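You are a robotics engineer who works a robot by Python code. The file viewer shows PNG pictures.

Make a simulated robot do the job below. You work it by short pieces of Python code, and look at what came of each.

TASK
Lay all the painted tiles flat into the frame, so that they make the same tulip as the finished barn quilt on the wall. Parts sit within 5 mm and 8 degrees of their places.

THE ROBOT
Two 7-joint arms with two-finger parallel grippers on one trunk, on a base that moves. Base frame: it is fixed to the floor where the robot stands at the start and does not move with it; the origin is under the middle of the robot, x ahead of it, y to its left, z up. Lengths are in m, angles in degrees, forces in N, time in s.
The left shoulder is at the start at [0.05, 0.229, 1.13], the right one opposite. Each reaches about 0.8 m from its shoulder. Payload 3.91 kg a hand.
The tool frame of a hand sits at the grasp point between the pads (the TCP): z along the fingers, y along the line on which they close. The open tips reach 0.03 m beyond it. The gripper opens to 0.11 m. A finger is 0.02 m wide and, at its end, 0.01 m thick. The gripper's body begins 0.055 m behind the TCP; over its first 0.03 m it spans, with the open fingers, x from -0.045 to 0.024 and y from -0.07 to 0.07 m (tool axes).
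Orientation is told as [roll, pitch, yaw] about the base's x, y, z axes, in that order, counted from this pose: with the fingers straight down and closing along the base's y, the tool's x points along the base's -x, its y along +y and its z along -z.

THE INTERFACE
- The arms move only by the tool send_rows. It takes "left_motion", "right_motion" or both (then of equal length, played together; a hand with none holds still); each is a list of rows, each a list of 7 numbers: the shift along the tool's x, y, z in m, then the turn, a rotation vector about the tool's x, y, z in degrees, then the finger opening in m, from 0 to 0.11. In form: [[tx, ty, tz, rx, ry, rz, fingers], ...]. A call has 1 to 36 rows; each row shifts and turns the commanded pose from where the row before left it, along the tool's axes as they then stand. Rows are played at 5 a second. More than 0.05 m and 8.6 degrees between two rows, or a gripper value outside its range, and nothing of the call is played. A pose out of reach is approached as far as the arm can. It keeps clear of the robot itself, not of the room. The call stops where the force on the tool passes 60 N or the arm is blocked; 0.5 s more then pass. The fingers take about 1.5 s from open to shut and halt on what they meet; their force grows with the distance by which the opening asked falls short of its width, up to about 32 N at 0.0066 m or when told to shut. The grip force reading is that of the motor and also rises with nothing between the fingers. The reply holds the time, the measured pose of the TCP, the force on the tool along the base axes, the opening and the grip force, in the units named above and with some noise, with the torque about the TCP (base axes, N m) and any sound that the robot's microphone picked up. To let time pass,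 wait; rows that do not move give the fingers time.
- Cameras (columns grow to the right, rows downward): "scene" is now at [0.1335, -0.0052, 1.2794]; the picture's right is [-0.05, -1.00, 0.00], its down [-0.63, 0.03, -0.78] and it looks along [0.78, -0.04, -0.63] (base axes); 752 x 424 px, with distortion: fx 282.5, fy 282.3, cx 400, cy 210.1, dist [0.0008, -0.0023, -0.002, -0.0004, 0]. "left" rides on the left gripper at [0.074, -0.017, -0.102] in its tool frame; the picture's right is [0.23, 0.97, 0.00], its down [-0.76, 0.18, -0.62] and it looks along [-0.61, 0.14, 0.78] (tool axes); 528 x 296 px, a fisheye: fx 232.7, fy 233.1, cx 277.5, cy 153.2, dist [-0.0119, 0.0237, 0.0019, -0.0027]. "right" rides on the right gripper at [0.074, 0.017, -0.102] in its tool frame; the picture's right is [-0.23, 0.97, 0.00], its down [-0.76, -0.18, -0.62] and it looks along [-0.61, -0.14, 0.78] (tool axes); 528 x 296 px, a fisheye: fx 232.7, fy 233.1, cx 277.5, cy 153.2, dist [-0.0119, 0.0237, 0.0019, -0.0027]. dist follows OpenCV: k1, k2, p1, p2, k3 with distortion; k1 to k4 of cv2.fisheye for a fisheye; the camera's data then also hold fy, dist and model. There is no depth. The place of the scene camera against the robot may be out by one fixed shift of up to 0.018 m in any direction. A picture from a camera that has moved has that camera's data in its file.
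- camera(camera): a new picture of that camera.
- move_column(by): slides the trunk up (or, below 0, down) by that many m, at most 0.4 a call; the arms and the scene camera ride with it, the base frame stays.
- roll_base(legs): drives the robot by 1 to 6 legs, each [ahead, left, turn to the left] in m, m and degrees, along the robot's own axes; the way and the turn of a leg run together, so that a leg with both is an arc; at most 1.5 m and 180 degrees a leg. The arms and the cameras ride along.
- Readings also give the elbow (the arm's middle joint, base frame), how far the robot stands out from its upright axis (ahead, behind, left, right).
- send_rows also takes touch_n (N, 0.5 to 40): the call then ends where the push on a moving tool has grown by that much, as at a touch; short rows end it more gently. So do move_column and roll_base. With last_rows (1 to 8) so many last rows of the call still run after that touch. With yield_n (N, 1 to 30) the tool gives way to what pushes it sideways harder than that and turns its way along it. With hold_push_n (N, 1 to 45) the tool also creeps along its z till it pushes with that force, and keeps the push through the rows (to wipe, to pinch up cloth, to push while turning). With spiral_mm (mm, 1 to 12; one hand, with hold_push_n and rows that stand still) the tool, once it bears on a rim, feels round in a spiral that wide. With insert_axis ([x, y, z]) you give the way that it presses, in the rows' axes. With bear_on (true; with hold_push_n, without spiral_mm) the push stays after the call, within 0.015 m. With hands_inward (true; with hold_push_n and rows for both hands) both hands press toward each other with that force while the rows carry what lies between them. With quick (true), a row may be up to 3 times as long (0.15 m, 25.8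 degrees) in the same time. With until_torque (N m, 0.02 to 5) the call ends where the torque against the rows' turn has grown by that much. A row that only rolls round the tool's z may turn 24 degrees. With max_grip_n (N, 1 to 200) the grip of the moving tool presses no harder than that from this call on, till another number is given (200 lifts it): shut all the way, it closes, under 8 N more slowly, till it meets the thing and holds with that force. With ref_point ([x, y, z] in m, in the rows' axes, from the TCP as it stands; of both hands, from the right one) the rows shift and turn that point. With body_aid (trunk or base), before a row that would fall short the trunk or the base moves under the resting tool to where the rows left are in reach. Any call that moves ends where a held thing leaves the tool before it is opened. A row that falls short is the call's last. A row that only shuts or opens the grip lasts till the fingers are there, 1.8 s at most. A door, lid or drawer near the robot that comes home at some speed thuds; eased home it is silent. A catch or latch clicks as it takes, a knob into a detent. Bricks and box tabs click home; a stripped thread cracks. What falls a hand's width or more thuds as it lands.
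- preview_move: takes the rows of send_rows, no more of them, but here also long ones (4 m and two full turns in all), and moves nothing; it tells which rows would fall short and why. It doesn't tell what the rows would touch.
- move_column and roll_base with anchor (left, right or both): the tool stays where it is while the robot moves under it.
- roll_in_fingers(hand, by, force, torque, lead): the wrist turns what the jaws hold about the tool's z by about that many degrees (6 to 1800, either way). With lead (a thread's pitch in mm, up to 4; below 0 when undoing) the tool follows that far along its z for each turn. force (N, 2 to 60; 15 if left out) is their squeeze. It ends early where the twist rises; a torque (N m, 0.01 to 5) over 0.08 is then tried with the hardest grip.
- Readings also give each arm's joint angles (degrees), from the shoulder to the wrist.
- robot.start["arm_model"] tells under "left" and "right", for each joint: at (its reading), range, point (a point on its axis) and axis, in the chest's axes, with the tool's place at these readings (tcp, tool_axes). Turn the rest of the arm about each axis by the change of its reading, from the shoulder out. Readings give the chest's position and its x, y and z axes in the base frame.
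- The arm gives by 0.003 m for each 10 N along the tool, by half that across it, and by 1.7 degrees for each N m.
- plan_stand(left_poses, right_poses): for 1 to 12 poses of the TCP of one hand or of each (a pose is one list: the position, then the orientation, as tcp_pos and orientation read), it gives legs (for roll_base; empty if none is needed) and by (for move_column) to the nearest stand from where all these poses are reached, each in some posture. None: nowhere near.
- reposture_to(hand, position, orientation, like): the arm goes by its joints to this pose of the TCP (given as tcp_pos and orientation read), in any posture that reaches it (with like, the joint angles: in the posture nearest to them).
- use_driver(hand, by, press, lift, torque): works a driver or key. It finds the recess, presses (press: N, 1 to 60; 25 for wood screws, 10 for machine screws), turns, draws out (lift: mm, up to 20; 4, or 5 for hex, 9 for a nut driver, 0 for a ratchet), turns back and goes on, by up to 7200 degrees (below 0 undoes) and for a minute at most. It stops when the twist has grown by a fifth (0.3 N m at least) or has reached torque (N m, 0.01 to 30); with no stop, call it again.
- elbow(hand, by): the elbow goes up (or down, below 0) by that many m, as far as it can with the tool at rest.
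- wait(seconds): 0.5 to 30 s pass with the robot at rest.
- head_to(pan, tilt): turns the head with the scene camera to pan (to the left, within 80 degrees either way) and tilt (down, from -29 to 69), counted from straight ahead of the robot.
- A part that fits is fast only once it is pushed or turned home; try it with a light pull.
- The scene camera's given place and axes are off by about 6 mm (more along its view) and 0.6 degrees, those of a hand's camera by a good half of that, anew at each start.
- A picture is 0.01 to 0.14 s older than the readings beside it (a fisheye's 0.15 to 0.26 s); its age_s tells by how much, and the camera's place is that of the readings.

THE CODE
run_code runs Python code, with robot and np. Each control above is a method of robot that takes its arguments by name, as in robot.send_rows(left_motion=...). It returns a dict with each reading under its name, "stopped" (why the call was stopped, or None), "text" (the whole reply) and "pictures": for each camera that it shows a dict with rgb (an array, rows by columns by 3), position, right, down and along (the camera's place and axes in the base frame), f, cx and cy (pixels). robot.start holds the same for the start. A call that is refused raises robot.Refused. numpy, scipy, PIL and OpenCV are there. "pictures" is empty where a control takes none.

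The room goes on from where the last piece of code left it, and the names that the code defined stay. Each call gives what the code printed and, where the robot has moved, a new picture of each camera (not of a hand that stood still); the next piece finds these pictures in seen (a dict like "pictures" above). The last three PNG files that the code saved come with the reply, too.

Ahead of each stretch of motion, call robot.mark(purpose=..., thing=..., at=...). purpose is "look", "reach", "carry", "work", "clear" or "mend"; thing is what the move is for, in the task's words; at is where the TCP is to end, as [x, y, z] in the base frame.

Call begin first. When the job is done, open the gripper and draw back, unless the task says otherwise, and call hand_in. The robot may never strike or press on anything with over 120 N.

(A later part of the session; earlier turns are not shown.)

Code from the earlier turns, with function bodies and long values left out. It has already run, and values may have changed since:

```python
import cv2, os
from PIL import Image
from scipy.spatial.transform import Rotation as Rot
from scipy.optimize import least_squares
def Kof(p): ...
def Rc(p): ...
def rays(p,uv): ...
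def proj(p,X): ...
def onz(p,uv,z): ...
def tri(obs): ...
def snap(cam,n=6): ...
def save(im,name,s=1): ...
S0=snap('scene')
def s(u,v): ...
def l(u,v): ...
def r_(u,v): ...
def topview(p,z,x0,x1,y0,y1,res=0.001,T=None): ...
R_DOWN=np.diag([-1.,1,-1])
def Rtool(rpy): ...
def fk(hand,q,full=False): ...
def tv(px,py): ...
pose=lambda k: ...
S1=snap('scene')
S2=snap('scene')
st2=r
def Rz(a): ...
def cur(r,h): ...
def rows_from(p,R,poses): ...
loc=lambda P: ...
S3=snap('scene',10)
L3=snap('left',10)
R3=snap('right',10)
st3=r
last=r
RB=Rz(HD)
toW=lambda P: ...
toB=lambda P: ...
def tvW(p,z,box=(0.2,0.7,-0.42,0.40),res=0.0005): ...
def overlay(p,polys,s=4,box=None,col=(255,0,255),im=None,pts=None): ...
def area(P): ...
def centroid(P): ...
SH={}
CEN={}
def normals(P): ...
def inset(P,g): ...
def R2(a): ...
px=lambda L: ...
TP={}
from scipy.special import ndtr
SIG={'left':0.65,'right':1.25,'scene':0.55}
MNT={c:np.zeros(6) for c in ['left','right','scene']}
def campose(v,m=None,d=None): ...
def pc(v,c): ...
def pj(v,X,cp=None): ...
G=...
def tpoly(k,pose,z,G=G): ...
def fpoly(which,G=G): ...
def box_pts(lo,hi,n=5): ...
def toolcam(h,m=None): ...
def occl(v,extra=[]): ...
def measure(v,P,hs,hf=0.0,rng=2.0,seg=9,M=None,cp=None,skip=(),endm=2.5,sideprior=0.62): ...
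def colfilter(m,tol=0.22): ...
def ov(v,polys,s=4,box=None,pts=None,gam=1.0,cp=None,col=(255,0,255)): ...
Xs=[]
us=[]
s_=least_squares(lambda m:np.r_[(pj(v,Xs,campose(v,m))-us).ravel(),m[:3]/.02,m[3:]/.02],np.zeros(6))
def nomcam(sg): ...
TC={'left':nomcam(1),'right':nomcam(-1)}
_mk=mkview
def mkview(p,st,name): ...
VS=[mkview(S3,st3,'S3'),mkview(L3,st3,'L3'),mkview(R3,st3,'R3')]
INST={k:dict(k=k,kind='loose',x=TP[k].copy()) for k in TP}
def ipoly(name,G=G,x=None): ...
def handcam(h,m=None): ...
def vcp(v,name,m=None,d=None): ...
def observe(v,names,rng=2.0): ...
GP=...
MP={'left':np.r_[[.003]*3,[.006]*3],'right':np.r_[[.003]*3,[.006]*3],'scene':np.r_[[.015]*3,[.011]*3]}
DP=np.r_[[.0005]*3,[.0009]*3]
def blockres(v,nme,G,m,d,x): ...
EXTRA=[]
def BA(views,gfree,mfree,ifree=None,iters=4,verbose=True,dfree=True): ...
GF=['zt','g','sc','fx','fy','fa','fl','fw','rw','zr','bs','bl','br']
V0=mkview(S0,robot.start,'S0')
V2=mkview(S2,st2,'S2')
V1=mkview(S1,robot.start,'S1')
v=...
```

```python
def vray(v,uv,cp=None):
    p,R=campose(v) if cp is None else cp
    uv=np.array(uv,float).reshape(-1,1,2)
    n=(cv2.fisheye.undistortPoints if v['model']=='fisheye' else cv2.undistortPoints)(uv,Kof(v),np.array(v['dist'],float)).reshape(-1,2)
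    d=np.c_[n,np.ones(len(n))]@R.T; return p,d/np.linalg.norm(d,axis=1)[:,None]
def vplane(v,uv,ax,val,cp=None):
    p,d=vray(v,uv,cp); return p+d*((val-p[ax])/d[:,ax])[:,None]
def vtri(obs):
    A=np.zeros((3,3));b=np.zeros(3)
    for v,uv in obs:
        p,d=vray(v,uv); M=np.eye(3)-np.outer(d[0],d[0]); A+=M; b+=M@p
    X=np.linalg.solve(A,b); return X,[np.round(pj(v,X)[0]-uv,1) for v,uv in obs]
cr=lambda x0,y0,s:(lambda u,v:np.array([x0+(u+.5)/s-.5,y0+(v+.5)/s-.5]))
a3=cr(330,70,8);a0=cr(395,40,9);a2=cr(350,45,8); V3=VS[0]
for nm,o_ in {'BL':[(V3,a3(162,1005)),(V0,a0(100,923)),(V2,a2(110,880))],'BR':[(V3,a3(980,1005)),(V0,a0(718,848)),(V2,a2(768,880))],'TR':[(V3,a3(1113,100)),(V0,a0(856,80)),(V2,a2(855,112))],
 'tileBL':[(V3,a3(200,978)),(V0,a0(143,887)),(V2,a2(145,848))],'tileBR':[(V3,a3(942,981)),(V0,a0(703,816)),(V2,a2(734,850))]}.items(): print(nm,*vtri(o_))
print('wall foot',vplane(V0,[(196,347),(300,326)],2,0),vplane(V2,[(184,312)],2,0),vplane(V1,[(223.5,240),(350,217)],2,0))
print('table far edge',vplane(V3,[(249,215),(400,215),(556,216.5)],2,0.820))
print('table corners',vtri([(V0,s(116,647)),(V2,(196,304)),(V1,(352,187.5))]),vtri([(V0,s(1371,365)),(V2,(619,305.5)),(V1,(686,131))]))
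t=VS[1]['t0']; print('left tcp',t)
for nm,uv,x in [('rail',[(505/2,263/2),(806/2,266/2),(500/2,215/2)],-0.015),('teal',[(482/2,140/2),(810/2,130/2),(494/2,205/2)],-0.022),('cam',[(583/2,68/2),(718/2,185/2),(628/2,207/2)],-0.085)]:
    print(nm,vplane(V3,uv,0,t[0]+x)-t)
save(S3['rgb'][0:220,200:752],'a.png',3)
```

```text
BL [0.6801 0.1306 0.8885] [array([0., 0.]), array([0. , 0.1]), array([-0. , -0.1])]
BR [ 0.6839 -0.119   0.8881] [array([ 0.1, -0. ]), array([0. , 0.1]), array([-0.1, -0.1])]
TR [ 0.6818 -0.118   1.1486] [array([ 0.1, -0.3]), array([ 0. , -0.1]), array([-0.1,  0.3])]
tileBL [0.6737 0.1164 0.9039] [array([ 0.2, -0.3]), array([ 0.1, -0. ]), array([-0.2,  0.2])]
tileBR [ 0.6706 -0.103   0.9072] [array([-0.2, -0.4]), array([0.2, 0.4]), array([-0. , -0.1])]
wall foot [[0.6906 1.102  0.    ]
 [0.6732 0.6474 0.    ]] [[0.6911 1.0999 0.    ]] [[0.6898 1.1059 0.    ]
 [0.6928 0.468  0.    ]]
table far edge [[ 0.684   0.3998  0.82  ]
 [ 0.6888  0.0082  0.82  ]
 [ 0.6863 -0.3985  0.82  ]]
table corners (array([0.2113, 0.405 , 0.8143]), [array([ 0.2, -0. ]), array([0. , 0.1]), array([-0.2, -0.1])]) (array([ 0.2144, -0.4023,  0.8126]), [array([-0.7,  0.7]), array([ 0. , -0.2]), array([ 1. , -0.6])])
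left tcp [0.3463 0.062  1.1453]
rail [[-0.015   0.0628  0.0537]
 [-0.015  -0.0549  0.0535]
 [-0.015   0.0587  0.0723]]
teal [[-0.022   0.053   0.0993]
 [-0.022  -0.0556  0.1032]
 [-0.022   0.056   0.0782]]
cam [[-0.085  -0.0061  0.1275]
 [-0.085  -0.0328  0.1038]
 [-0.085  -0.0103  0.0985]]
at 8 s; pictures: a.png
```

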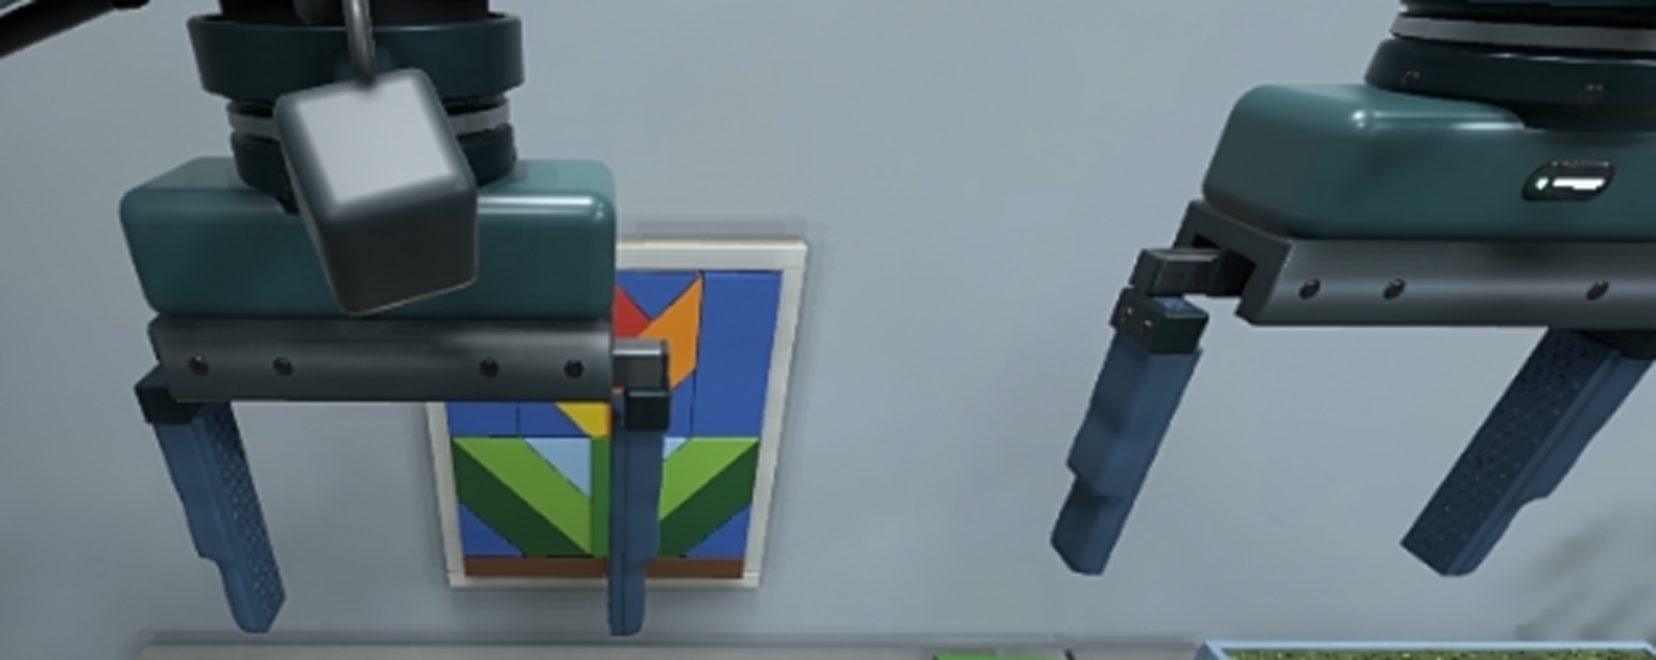

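```python
from scipy.optimize import minimize
for a,b in [('brL','brR'),('corL','midL')]:
    INST[a]['x'],INST[b]['x']=INST[b]['x'],INST[a]['x']
for v in VS: observe(v,list(TP)+['fi','fo'])
sd=BA(VS,GF,['left','right','scene'])
ORDER=['brR','brL','corL','dgL','lgL','skyL','corR','dgR','lgR','skyR','stem','rectR','rectL','midR','midL','petR','petL','topL','topR','red']
GAP=0.0005; FL,FW=0.232,0.222
def toF(x): return np.r_[R2(-G['fa'])@(x[:2]-[G['fx'],G['fy']]),x[2]-G['fa']]
def fromF(x): return np.r_[R2(G['fa'])@x[:2]+[G['fx'],G['fy']],x[2]+G['fa']]
def polyF(k,x): return inset(SH[k],GAP)@R2(x[2]).T+x[:2]
def sep(A,B):
    best=(-9,None)
    for P,Q,sg in((A,B,1),(B,A,-1)):
        for i,n in enumerate(normals(P)):
            a,b=P[i],P[(i+1)%len(P)]; d=((Q-a)@n); g=d.min()
            if g>best[0]+1e-9: best=(g,sg*n)
    return best
def walls(A): return [(FL/2-A[:,0].max(),np.array([-1.,0])),(FL/2+A[:,0].min(),np.array([1.,0])),(FW/2-A[:,1].max(),np.array([0,-1.])),(FW/2+A[:,1].min(),np.array([0,1.]))]
def layout(placed,order=None,gmin=0.45,cap=1.8):
    order=ORDER if order is None else order
    rest=[k for k in order if k not in placed]; n=len(rest); ix={k:i for i,k in enumerate(rest)}
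    base={k:polyF(k,placed[k] if k in placed else np.r_[CEN[k],0]) for k in order}
    A=[];b=[]
    def row(terms,c):
        r=np.zeros(5*n)
        for i,val in terms: r[i:i+np.size(val)]+=val
        A.append(r); b.append(c)
    for j in rest:
        J=5*ix[j]; cons=[(g*1e3,nn,None) for g,nn in walls(base[j])]
        for i in order:
            if i!=j and (i in placed or ix[i]<ix[j]):
                g,nn=sep(base[i],base[j]); cons.append((g*1e3,nn,i))
        for g,nn,i in cons:
            if g>7: continue
            t=[] if i not in ix else [(5*ix[i],-nn)]
            row(t+[(J,nn)],g-gmin); row(t+[(J+2,nn),(J+4,-1.)],g)
    A=np.array(A);b=np.array(b)
    def f(x):
        X=x.reshape(n,5); e=X[:,2:4]-X[:,:2]; ex=np.exp(-X[:,4]/.6); g=np.zeros((n,5))
        g[:,:2]=2*.006*X[:,:2]-2*.004*e; g[:,2:4]=2*.004*e; g[:,4]=-3*ex/.6
        return 3*ex.sum()+.006*(X[:,:2]**2).sum()+.004*(e**2).sum(),g.ravel()
    r=minimize(f,np.zeros(5*n),jac=True,method='SLSQP',bounds=[(-2.8,2.8),(-2.8,2.8),(-6,6),(-6,6),(-2,cap)]*n,constraints=dict(type='ineq',fun=lambda x:A@x+b,jac=lambda x:A),options=dict(maxiter=300))
    if not r.success: print('layout',r.message)
    return {k:r.x[5*i:5*i+5] for k,i in ix.items()}
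for k,x in layout({}).items(): print(k,np.round(x,2))
```

```text
{'S3': (270, 0.09), 'L3': (113, 0.08), 'R3': (92, 0.13)}
{'zt': (0.8325, 0.0025), 'g': (0.0004, 0.0001), 'sc': (1.0022, 0.0047), 'fx': (0.3864, 0.0011), 'fy': (0.0056, 0.001), 'fa': (0.0999, 0.1595), 'fl': (0.2323, 0.0009), 'fw': (0.2225, 0.0009), 'rw': (0.0137, 0.0001), 'zr': (0.8335, 0.0026), 'bs': (0.1182, 0.0676), 'bl': (0.1934, 0.0637), 'br': (0.2231, 0.0678)}
left [-0.424  -0.488   2.6896] [-0.0857 -0.1423 -0.0553] sd [1.4 1.8 1.9]
right [-0.0342  0.4934 -1.9314] [-0.0043 -0.0821 -0.1656] sd [1.5 1.9 1.9]
scene [ -9.4883   0.2471 -16.9399] [ 0.3615  0.1122 -0.3609] sd [1.6 2.  1.9]
brR [-0.24 -1.05  0.3   0.3   1.8 ]
brL [-0.24 -0.11  0.28 -0.28  1.78]
corL [-0.01  0.11  0.56 -0.3   1.8 ]
dgL [-0.1   0.14  0.56 -0.45  1.8 ]
lgL [-0.32  0.39  0.48 -0.42  1.8 ]
skyL [-0.22  0.39  0.29 -0.13  1.8 ]
corR [-0.01 -0.11  0.56  0.3   1.8 ]
dgR [-0.1  -0.14  0.56  0.45  1.8 ]
lgR [-0.32 -0.39  0.48  0.42  1.8 ]
skyR [-0.2  -0.39  0.3   0.12  1.8 ]
stem [-0.39  0.01  0.15 -0.    1.39]
rectR [ 0.03 -0.89  0.09 -0.09  1.41]
rectL [0.03 0.9  0.09 0.09 1.41]
midR [-0.15 -0.43  0.6  -0.09  1.8 ]
midL [-0.22  0.49  0.58  0.1   1.8 ]
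petR [-0.55 -0.82  0.41  0.14  1.8 ]
petL [-0.59  0.74  0.41 -0.02  1.8 ]
topL [ 0.41  0.49 -0.3  -0.1   1.8 ]
topR [ 0.42 -0.51 -0.3   0.07  1.8 ]
red [-0.08 -0.01 -0.22 -0.02  1.8 ]
at 8 s; pictures: none, as the robot has not moved
```

```python
def RW(yaw,pitch=0,roll=0): return Rz(yaw)@Rot.from_euler('xy',[roll,pitch],degrees=True).as_matrix()@R_DOWN
def ypr(R,near=0):
    y,p,r=Rot.from_matrix(R@R_DOWN).as_euler('ZYX',degrees=True); return np.array([near+(y-near+180)%360-180,p,r])
CMD={}
for v in VS[1:]:
    h=v['cam']; CMD[h]=dict(p=v['p0']-RW(0)@TC[h][0],a=np.zeros(3),w=0.11)
print(CMD)
def ease(t,r=0.28):
    t=np.clip(t,0,1); u=np.linspace(0,1,401); vel=np.minimum(1,np.minimum(u,1-u)/r); vel=.5-.5*np.cos(np.pi*vel)
    c=np.r_[0,np.cumsum((vel[1:]+vel[:-1]))]; return np.interp(t,u,c/c[-1])
def state(h): c=CMD[h]; return np.r_[c['p'],c['a'],c['w']]
def travel(s0,s1,zc=None,N=None,lift=True,vmax=0.036,bow=None):
    """states: x,y,z,yaw,pitch,roll,width. One flowing arc."""
    s0=np.array(s0,float); s1=np.array(s1,float)
    for n in ([N] if N else range(6,37)):
        t=np.arange(0,n+1)/n; a=(1.6/n if lift else 0); b=1-1.2/n
        u=ease((t-a)/(b-a),0.25); S=s0+(s1-s0)*u[:,None]
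        if bow is not None: S[:,:2]+=np.outer(np.sin(np.pi*u),bow)
        if zc is None: S[:,2]=s0[2]+(s1[2]-s0[2])*ease(t,.35)
        else:
            tu=min(.5,4.5/n) if lift else .6; td=min(.5,5/n)
            S[:,2]=s0[2]+(zc-s0[2])*ease(t/tu,.4)+(s1[2]-zc)*ease((t-1+td)/td,.5)
        dS=np.diff(S,axis=0)
        if np.linalg.norm(dS[:,:3],axis=1).max()<=vmax and np.linalg.norm(dS[:,3:6],axis=1).max()<=8.5: return list(S[1:])
    if N: return list(S[1:])
    raise ValueError('too long')
def mkrows(h,S,s0=None):
    s0=state(h) if s0 is None else s0
    return rows_from(s0[:3],RW(*s0[3:6]),[(s[:3],RW(*s[3:6]),float(np.clip(s[6],0,.11))) for s in S])
def preview(h,S): return robot.preview_move(**{h+'_motion':mkrows(h,S)})['text']
LOG=[]
def go(paths,**kw):
    global last
    n=max(len(S) for S in paths.values()); paths={h:list(S)+[S[-1]]*(n-len(S)) for h,S in paths.items()}
    r=robot.send_rows(**{h+'_motion':mkrows(h,S) for h,S in paths.items()},**kw); last=r
    for h,S in paths.items():
        s=np.array(S[-1]); t,R=cur(r,h); t=toW(t); a=ypr(RB.T@R,s[3])
        print(h,'n',n,'cmd',s,'\n   err mm',np.round((t-s[:3])*1e3,1),'deg',np.round(a-s[3:6],2),'F',np.round(RB.T@r[h+'_ft_force'],1),'w',r[h+'_width'],'grip',r[h+'_finger_force'],'\n   q',r[h+'_joint angles'],'elbow',np.round(toW(r[h+'_elbow']),2),'chest z',r['chest position'][2])
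        if r['stopped']: CMD[h]=dict(p=t,a=a,w=s[6])
        else: CMD[h]=dict(p=s[:3].copy(),a=s[3:6].copy(),w=s[6])
        LOG.append((h,s,t,a,r))
    ex=[l for l in r['text'].split('\n') if not l.startswith(('t:','left_','right_','trunk travel','robot x','stands out','chest ','head pan'))]
    print('stopped:',r['stopped'],ex)
    return r
def mark(purpose,thing,s): robot.mark(purpose=purpose,thing=thing,at=[round(float(x),4) for x in toB(np.array(s[:3]))])
# grasp: closing direction in the tile's own axes, and the grasp point
PHI={'br':0,'cor':-45,'dg':-45,'lg':-45,'sky':-45,'mid':-45,'pet':-45,'top':0,'rect':90}
def phi(k): return 0 if k=='stem' else 45 if k=='red' else PHI[k[:-1]]*(1 if k[-1]=='L' else -1)
def gpoint(k):
    a=np.radians(phi(k)); c=np.array([np.cos(a),np.sin(a)]); d=inset(SH[k],GAP)@c; return c*(d.max()+d.min())/2,d.max()-d.min()
def grasp(k,near):
    x=INST[k]['x']; g,w=gpoint(k); y=phi(k)-90+x[2]; y=near+(y-near+90)%180-90
    return x[:2]+R2(x[2])@g,y,w
ZH=0.885
def hover(k,near,extra=0.018,z=None):
    p,y,w=grasp(k,near); return np.r_[p,ZH if z is None else z,y,0,0,w+extra]
S=travel(state('left'),hover('brR',90,z=0.89),lift=False); print(len(S),S[-1]); print(preview('left',S))
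```

```text
{'left': {'p': array([0.3465, 0.0625, 1.1448]), 'a': array([0., 0., 0.]), 'w': 0.11}, 'right': {'p': array([ 0.3605, -0.2085,  1.1616]), 'a': array([0., 0., 0.]), 'w': 0.11}}
16 [ 0.4082  0.2256  0.89   92.5455  0.      0.      0.037 ]
every row is in reach
at 8 s; pictures: scene
```

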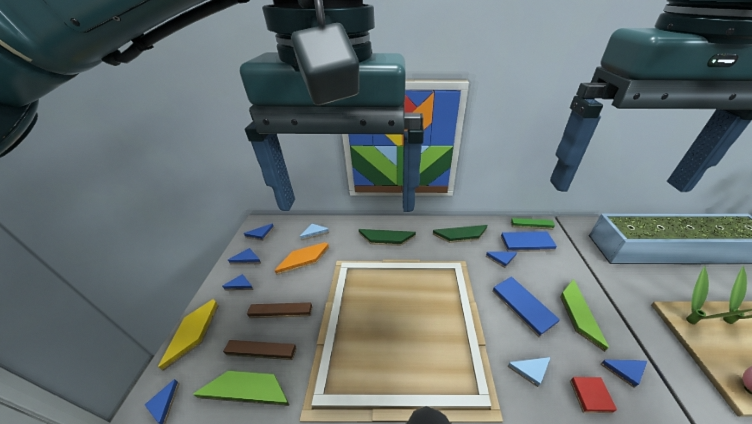

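```python
mark('reach','brown ground tile',np.r_[S[-1][:2],0.858])
r=go({'left':S})
NV=[0]
def look(h,n=5):
    NV[0]+=1; p=snap(h,n); v=mkview(p,last,h[0].upper()+'v%d'%NV[0])
    if h!='scene': v['cmd']=state(h)
    return v
v=look('left'); vs=look('scene')
save(ov(v,[ipoly(k) for k in list(TP)+['fi','fo']],3),'a.png'); save(vs['rgb'],'b.png',2)
```

```text
left n 16 cmd [ 0.4082  0.2256  0.89   92.5455  0.      0.      0.037 ] 
   err mm [ 2.9 -1.4  1. ] deg [-0.05 -0.2   0.1 ] F [-0.9  0.8 -0.1] w 0.0515 grip 0.1 
   q [93.2, 54.7, -103.1, 114.7, -92.6, 79.7, -27.4] elbow [0.25 0.47 1.14] chest z 1.1282
stopped: None ["left joints allow a turn about the tool's z of: [140.0, -200.0]"]
at 12 s; pictures: scene, left, a.png, b.png
```

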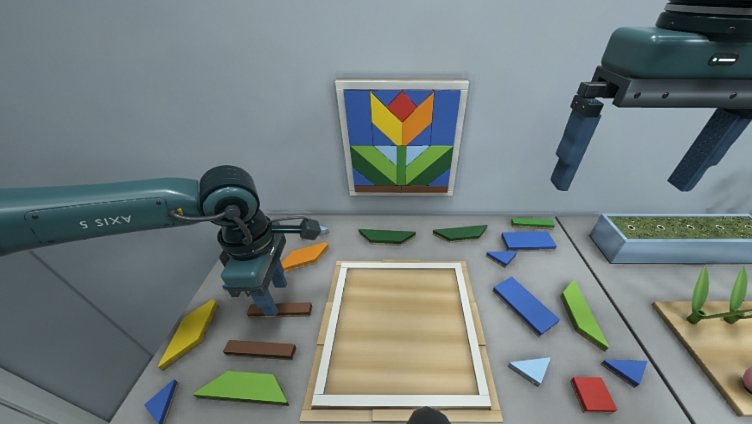

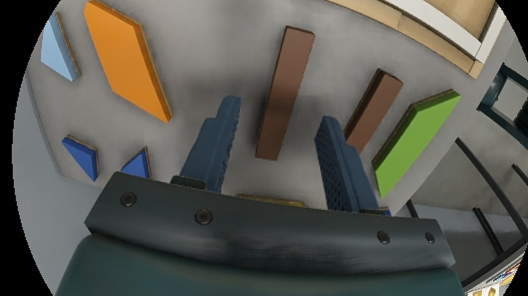

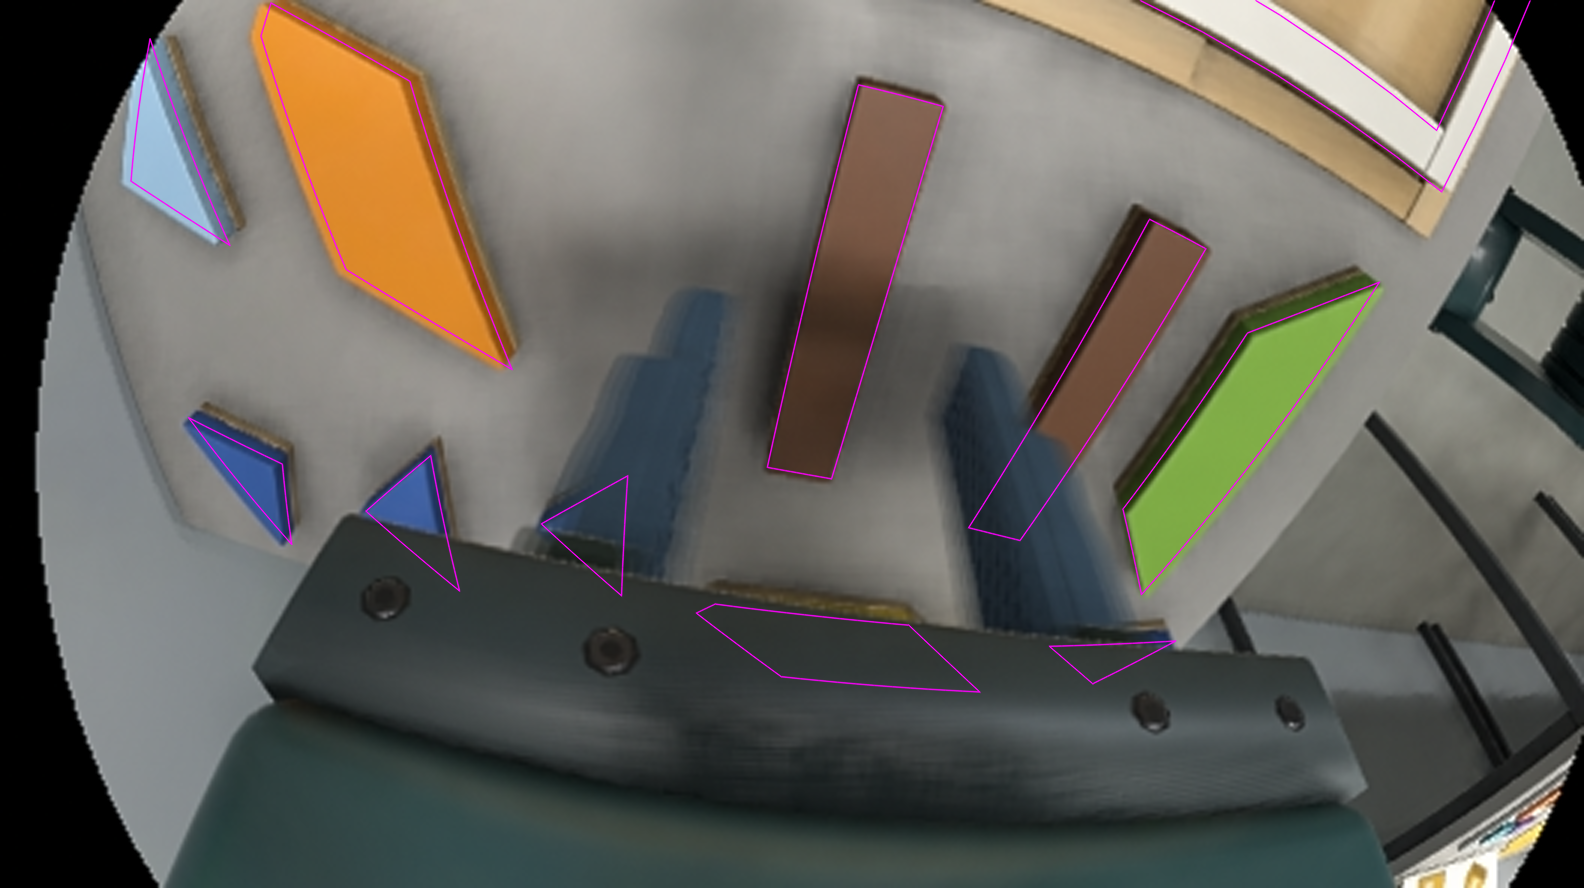

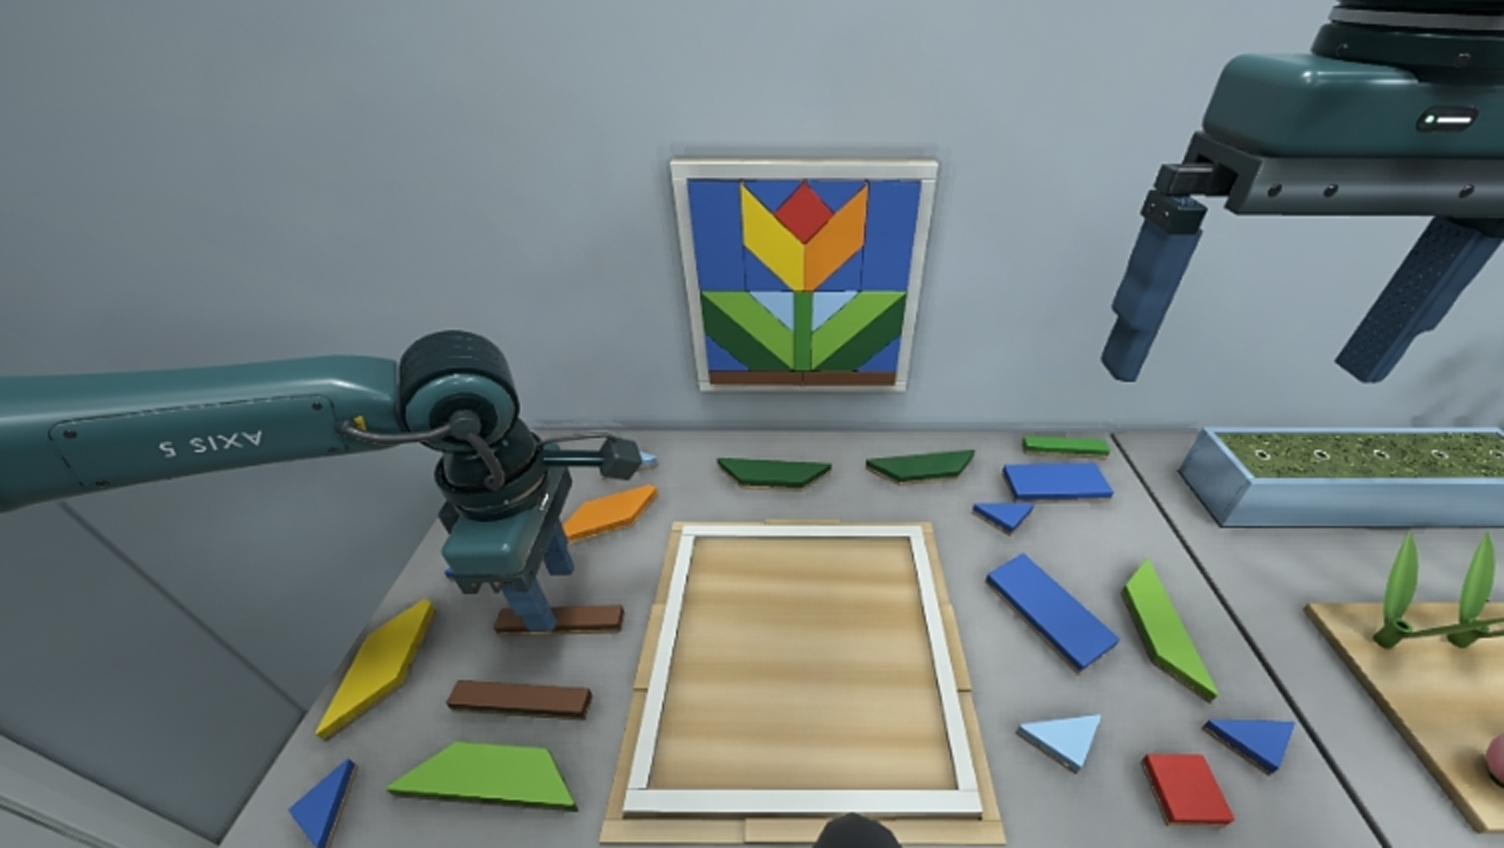

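```python
def tcp_from_pic(q,h):
    R=RB.T@Rc(q)@TC[h][1].T; return toW(q['position'])-R@TC[h][0],R
p=snap('left',6)
for q in [last['pictures']['left']]+[x['pictures']['left'] for x in p['rs']]:
    t,R=tcp_from_pic(q,'left'); print(np.round((t-CMD['left']['p'])*1e3,2),np.round(ypr(R,90)-CMD['left']['a'],2),q['age_s'])
print([np.abs(a['pictures']['left']['rgb'].astype(float)-p['rgb']).mean().round(2) for a in p['rs']])
print(p['r']['taken'])
save(p['rgb'][0:210,60:480],'a.png',4)
```

```text
Traceback (most recent call last):
  File "code22", line 5, in <module>
    for q in [last['pictures']['left']]+[x['pictures']['left'] for x in p['rs']]:
              ~~~~~~~~~~~~~~~~^^^^^^^^
KeyError: 'left'
at 12 s; pictures: none, as the robot has not moved
```

```python
for q in [seen['left']]+[x['pictures']['left'] for x in p['rs']]:
    t,R=tcp_from_pic(q,'left'); print(np.round((t-CMD['left']['p'])*1e3,2),np.round(ypr(R,90)-CMD['left']['a'],2),q['age_s'])
print([np.abs(a['pictures']['left']['rgb'].astype(float)-p['rgb']).mean().round(2) for a in p['rs']])
print(p['r']['taken'])
save(p['rgb'][0:210,60:480],'a.png',4)
```

```text
[ 1.31 -1.31 -0.87] [0.07 0.   0.12] 0.24
[ 1.31 -1.31 -0.87] [0.07 0.   0.12] 0.24
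[ 1.31 -1.31 -0.87] [0.07 0.   0.12] 0.24
[ 1.31 -1.31 -0.87] [0.07 0.   0.12] 0.24
[ 1.31 -1.31 -0.87] [0.07 0.   0.12] 0.24
[ 1.31 -1.31 -0.87] [0.07 0.   0.12] 0.24
[ 1.31 -1.31 -0.87] [0.07 0.   0.12] 0.24
[np.float64(7.06), np.float64(1.87), np.float64(4.39), np.float64(1.78), np.float64(1.53), np.float64(4.26)]
at 12 s; pictures: a.png
```

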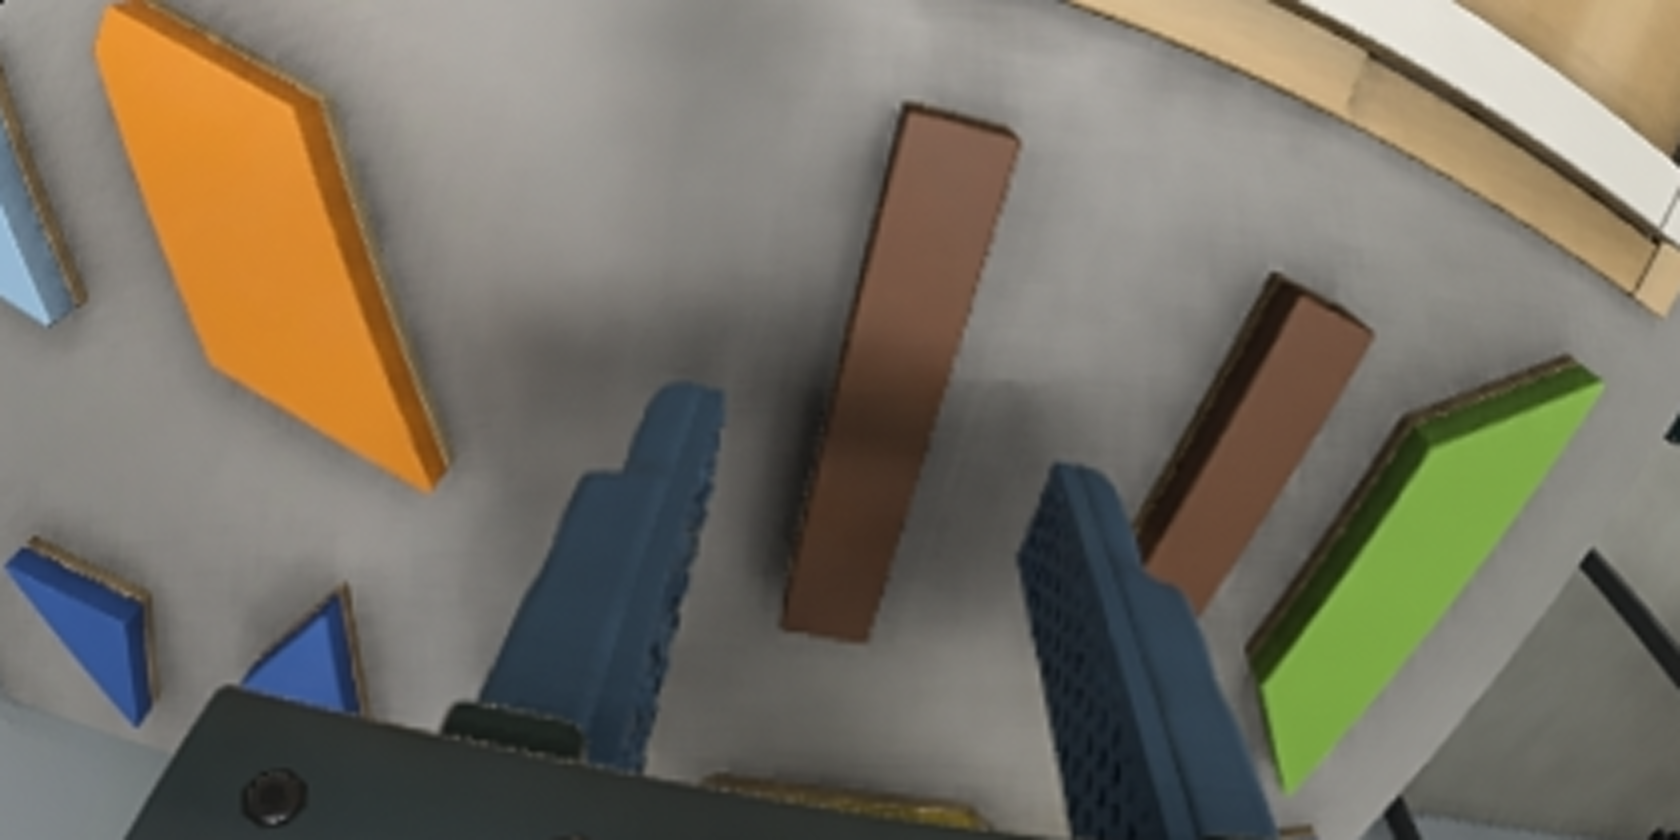

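```python
r=robot.wait(seconds=0.5); last=r; print(r['text'])
t,R=cur(r,'left'); print((toW(t)-CMD['left']['p'])*1e3)
v=look('left'); print((v['praw']-v['Rraw']@TC['left'][1].T@TC['left'][0]-CMD['left']['p'])*1e3)
print(np.array(mkrows('left',S,np.r_[0.3465,0.0625,1.1448,0,0,0,.11]))[:,6])
save(v['rgb'][0:210,60:480],'a.png',4)
```

```text
t: 13.0
left_tcp_pos: [0.6957, -0.0246, 0.891]
left_orientation: [0.1, -0.2, 105.3]
left_ft_force: [-1.2, -0.1, 0.9]
left_mean force: [0.04, 0.1, 0.1]
left_moment: [0.01, 0.0, 0.01]
left_width: 0.0365
left_finger_force: 0.0
left_joint angles: [93.2, 54.7, -103.1, 114.6, -92.6, 79.7, -27.5]
left_elbow: [0.4802, 0.1811, 1.1368]
right_tcp_pos: [0.7417, -0.4581, 1.1611]
right_orientation: [0.0, 0.0, 12.7]
right_ft_force: [0.3, -0.8, 0.2]
right_mean force: [0.22, -0.23, 0.33]
right_moment: [0.0, -0.01, -0.01]
right_width: 0.1101
right_finger_force: 0.1
right_joint angles: [112.3, 49.5, -73.4, 110.1, -62.6, 115.1, -111.1]
right_elbow: [0.6862, -0.7234, 1.2149]
trunk travel left (down, up): [-0.35, 0.153]
robot x, y, heading: [0.3435, -0.3339, 12.8]
stands out: [0.467, 0.295, 0.536, 0.52]
chest position: [0.3443, -0.3347, 1.1282]
chest axes: [[0.9757, 0.2193, 0.0], [-0.2193, 0.9757, 0.0], [0.0, 0.0, 1.0]]
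head pan, tilt: [0.1, 38.9]
[ 3.1339 -1.1607  1.    ]
[ 1.3092 -1.225  -0.8714]
[0.1096 0.1073 0.1023 0.0959 0.0893 0.0827 0.0761 0.0696 0.063  0.0564 0.0498 0.0435 0.0391 0.0372 0.037  0.037 ]
at 13 s; pictures: scene, left, a.png
```

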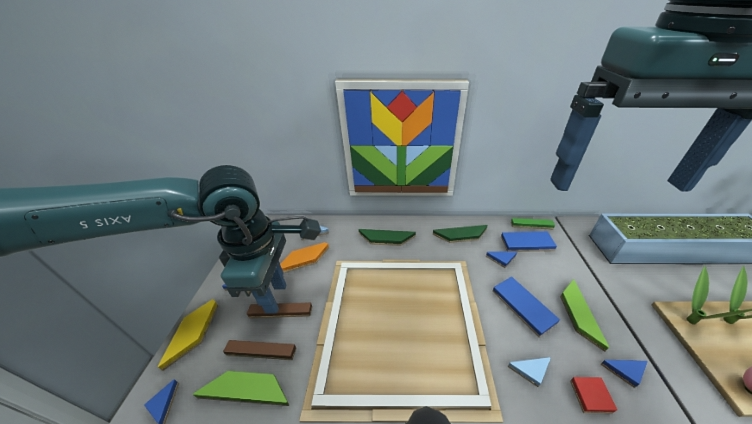

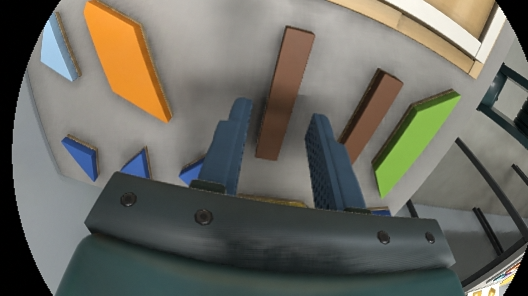

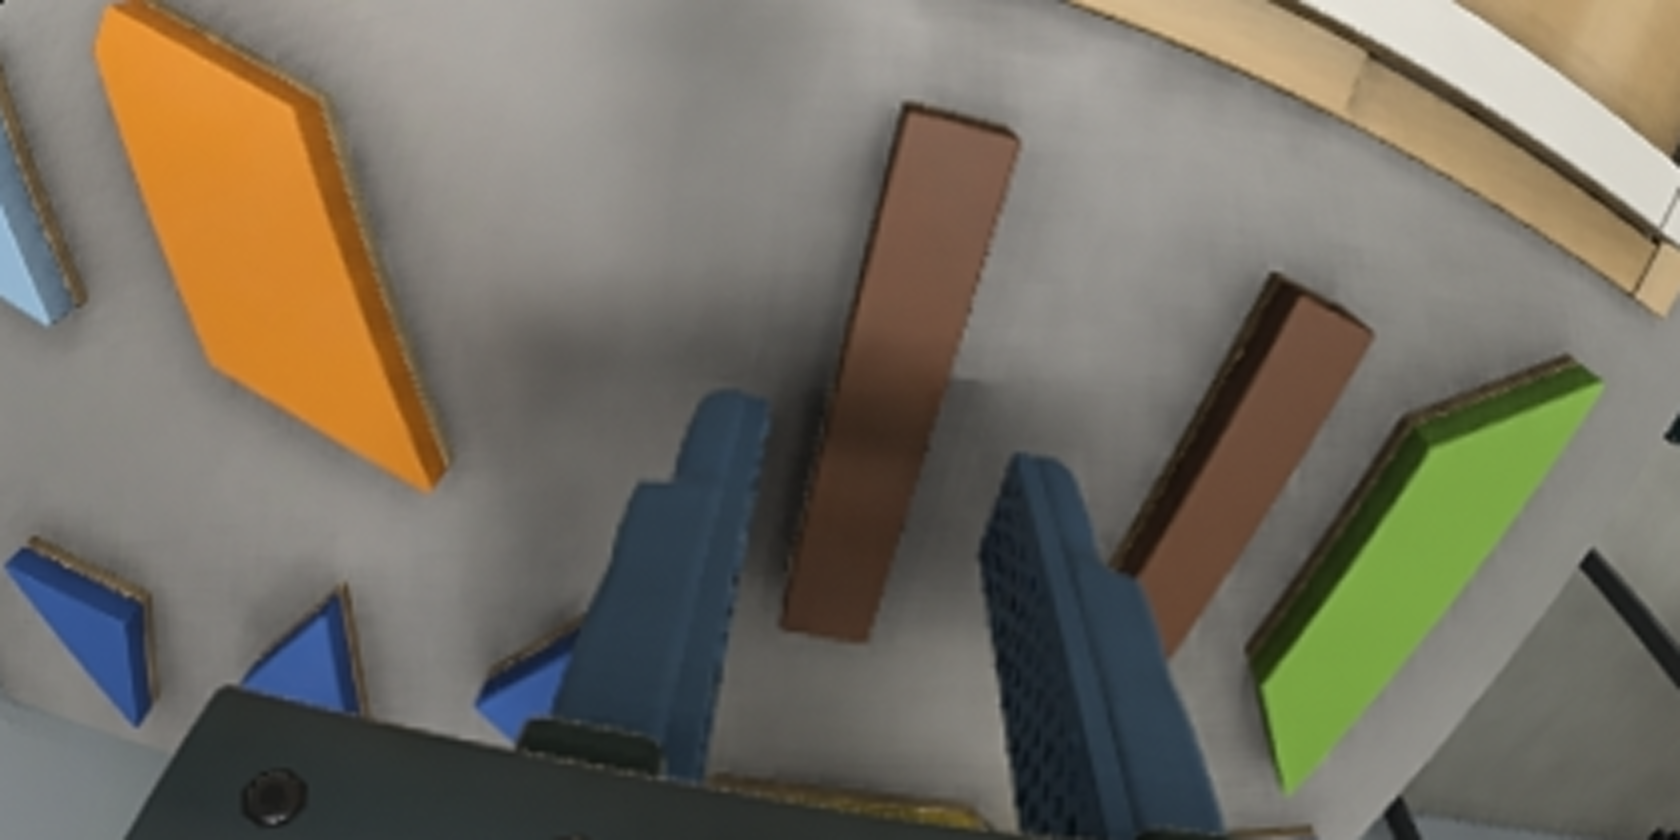

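```python
LOOSE=list(TP); PLACED=[]
def seen_names(): return LOOSE+[k+'@p' for k in PLACED]+['fi','fo']
def lock(v,rngs=(5,3,2),names=None,verbose=True):
    v['dp']=DP*4
    for rng in rngs:
        observe(v,names or seen_names(),rng); BA([v],[],[],ifree=[],verbose=verbose and rng==rngs[-1],iters=3)
    v['dp']=DP*1.2
    if verbose: print(v['name'],'d',np.round(v['d'][:3]*1e3,1),np.round(np.degrees(v['d'][3:]),2),{k:len(o) for k,o in v['obs'].items()})
lock(v); VS.append(v)
for rep in range(2):
    sd=BA(VS,GF,['left','right','scene'])
    for u in VS: observe(u,seen_names())
print(v['d'])
def fedges(w,dl=0.0018,xh=0.01,zt=0.03):
    E=[]
    for sg in (1,-1):
        y=sg*(w/2+dl)
        E+=[([xh,y+sg*.0012,zt],[xh,y+sg*.005,zt]),([xh-.003,y,zt],[-xh+.003,y,zt]),([-xh,y,zt-.004],[-xh,y,zt-.024])]
    return np.array(E)
ims=[]
for u in (VS[1],v,VS[2]):
    ims.append(ov(u,list(fedges(u['w'])),5,(150,75,410,165),gam=.6,cp=toolcam(u['cam'])))
Image.fromarray(np.concatenate(ims)).save('a.png')
save(ov(v,[ipoly(k) for k in seen_names()],4,(30,0,500,210),pts=np.concatenate(list(v['obs'].values()))[:,2:4]),'b.png')
```

```text
{'Lv3': (98, 0.28)}
{}
Lv3 d [-0.5  0.4 -3.8] [ 0.09  0.06 -0.06] {'corL': 2, 'midL': 6, 'skyL': 5, 'petR': 25, 'brL': 12, 'brR': 15, 'lgL': 22, 'fi': 4, 'fo': 7}
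{'S3': (270, 0.1), 'L3': (113, 0.11), 'R3': (92, 0.14), 'Lv3': (98, 0.1)}
{'zt': (0.8369, 0.0022), 'g': (0.0007, 0.0001), 'sc': (0.9941, 0.0034), 'fx': (0.3864, 0.0007), 'fy': (0.0069, 0.0006), 'fa': (0.1097, 0.1469), 'fl': (0.23, 0.0006), 'fw': (0.22, 0.0005), 'rw': (0.0135, 0.0001), 'zr': (0.8381, 0.0022), 'bs': (0.2177, 0.0414), 'bl': (0.2467, 0.0532), 'br': (0.3004, 0.0517)}
left [-0.1965 -0.2809  3.1801] [-0.1858 -0.0945 -0.0053] sd [0.7 1.4 1.7]
right [ 2.9121 -0.199  -1.7958] [-0.0905 -0.0337 -0.0999] sd [1.2 1.8 1.8]
scene [-10.0227  -0.4884 -14.8284] [ 0.4475  0.0541 -0.3116] sd [1.1 1.8 1.6]
{'S3': (268, 0.1), 'L3': (112, 0.1), 'R3': (88, 0.14), 'Lv3': (98, 0.09)}
{'zt': (0.8371, 0.0022), 'g': (0.0006, 0.0001), 'sc': (0.9927, 0.0035), 'fx': (0.3863, 0.0007), 'fy': (0.007, 0.0006), 'fa': (0.098, 0.147), 'fl': (0.2299, 0.0006), 'fw': (0.2199, 0.0005), 'rw': (0.0135, 0.0001), 'zr': (0.8382, 0.0022), 'bs': (0.2097, 0.0411), 'bl': (0.2378, 0.053), 'br': (0.294, 0.0522)}
left [-0.1772 -0.2646  3.1774] [-0.1898 -0.0939  0.0048] sd [0.7 1.4 1.7]
right [ 2.9282 -0.256  -1.7921] [-0.0809 -0.0193 -0.0908] sd [1.2 1.8 1.8]
scene [-10.1005  -0.4777 -14.7484] [ 0.4468  0.0578 -0.3009] sd [1.1 1.8 1.6]
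[-0.0001 -0.0001 -0.0003 -0.0002  0.0004 -0.    ]
at 13 s; pictures: a.png, b.png
```

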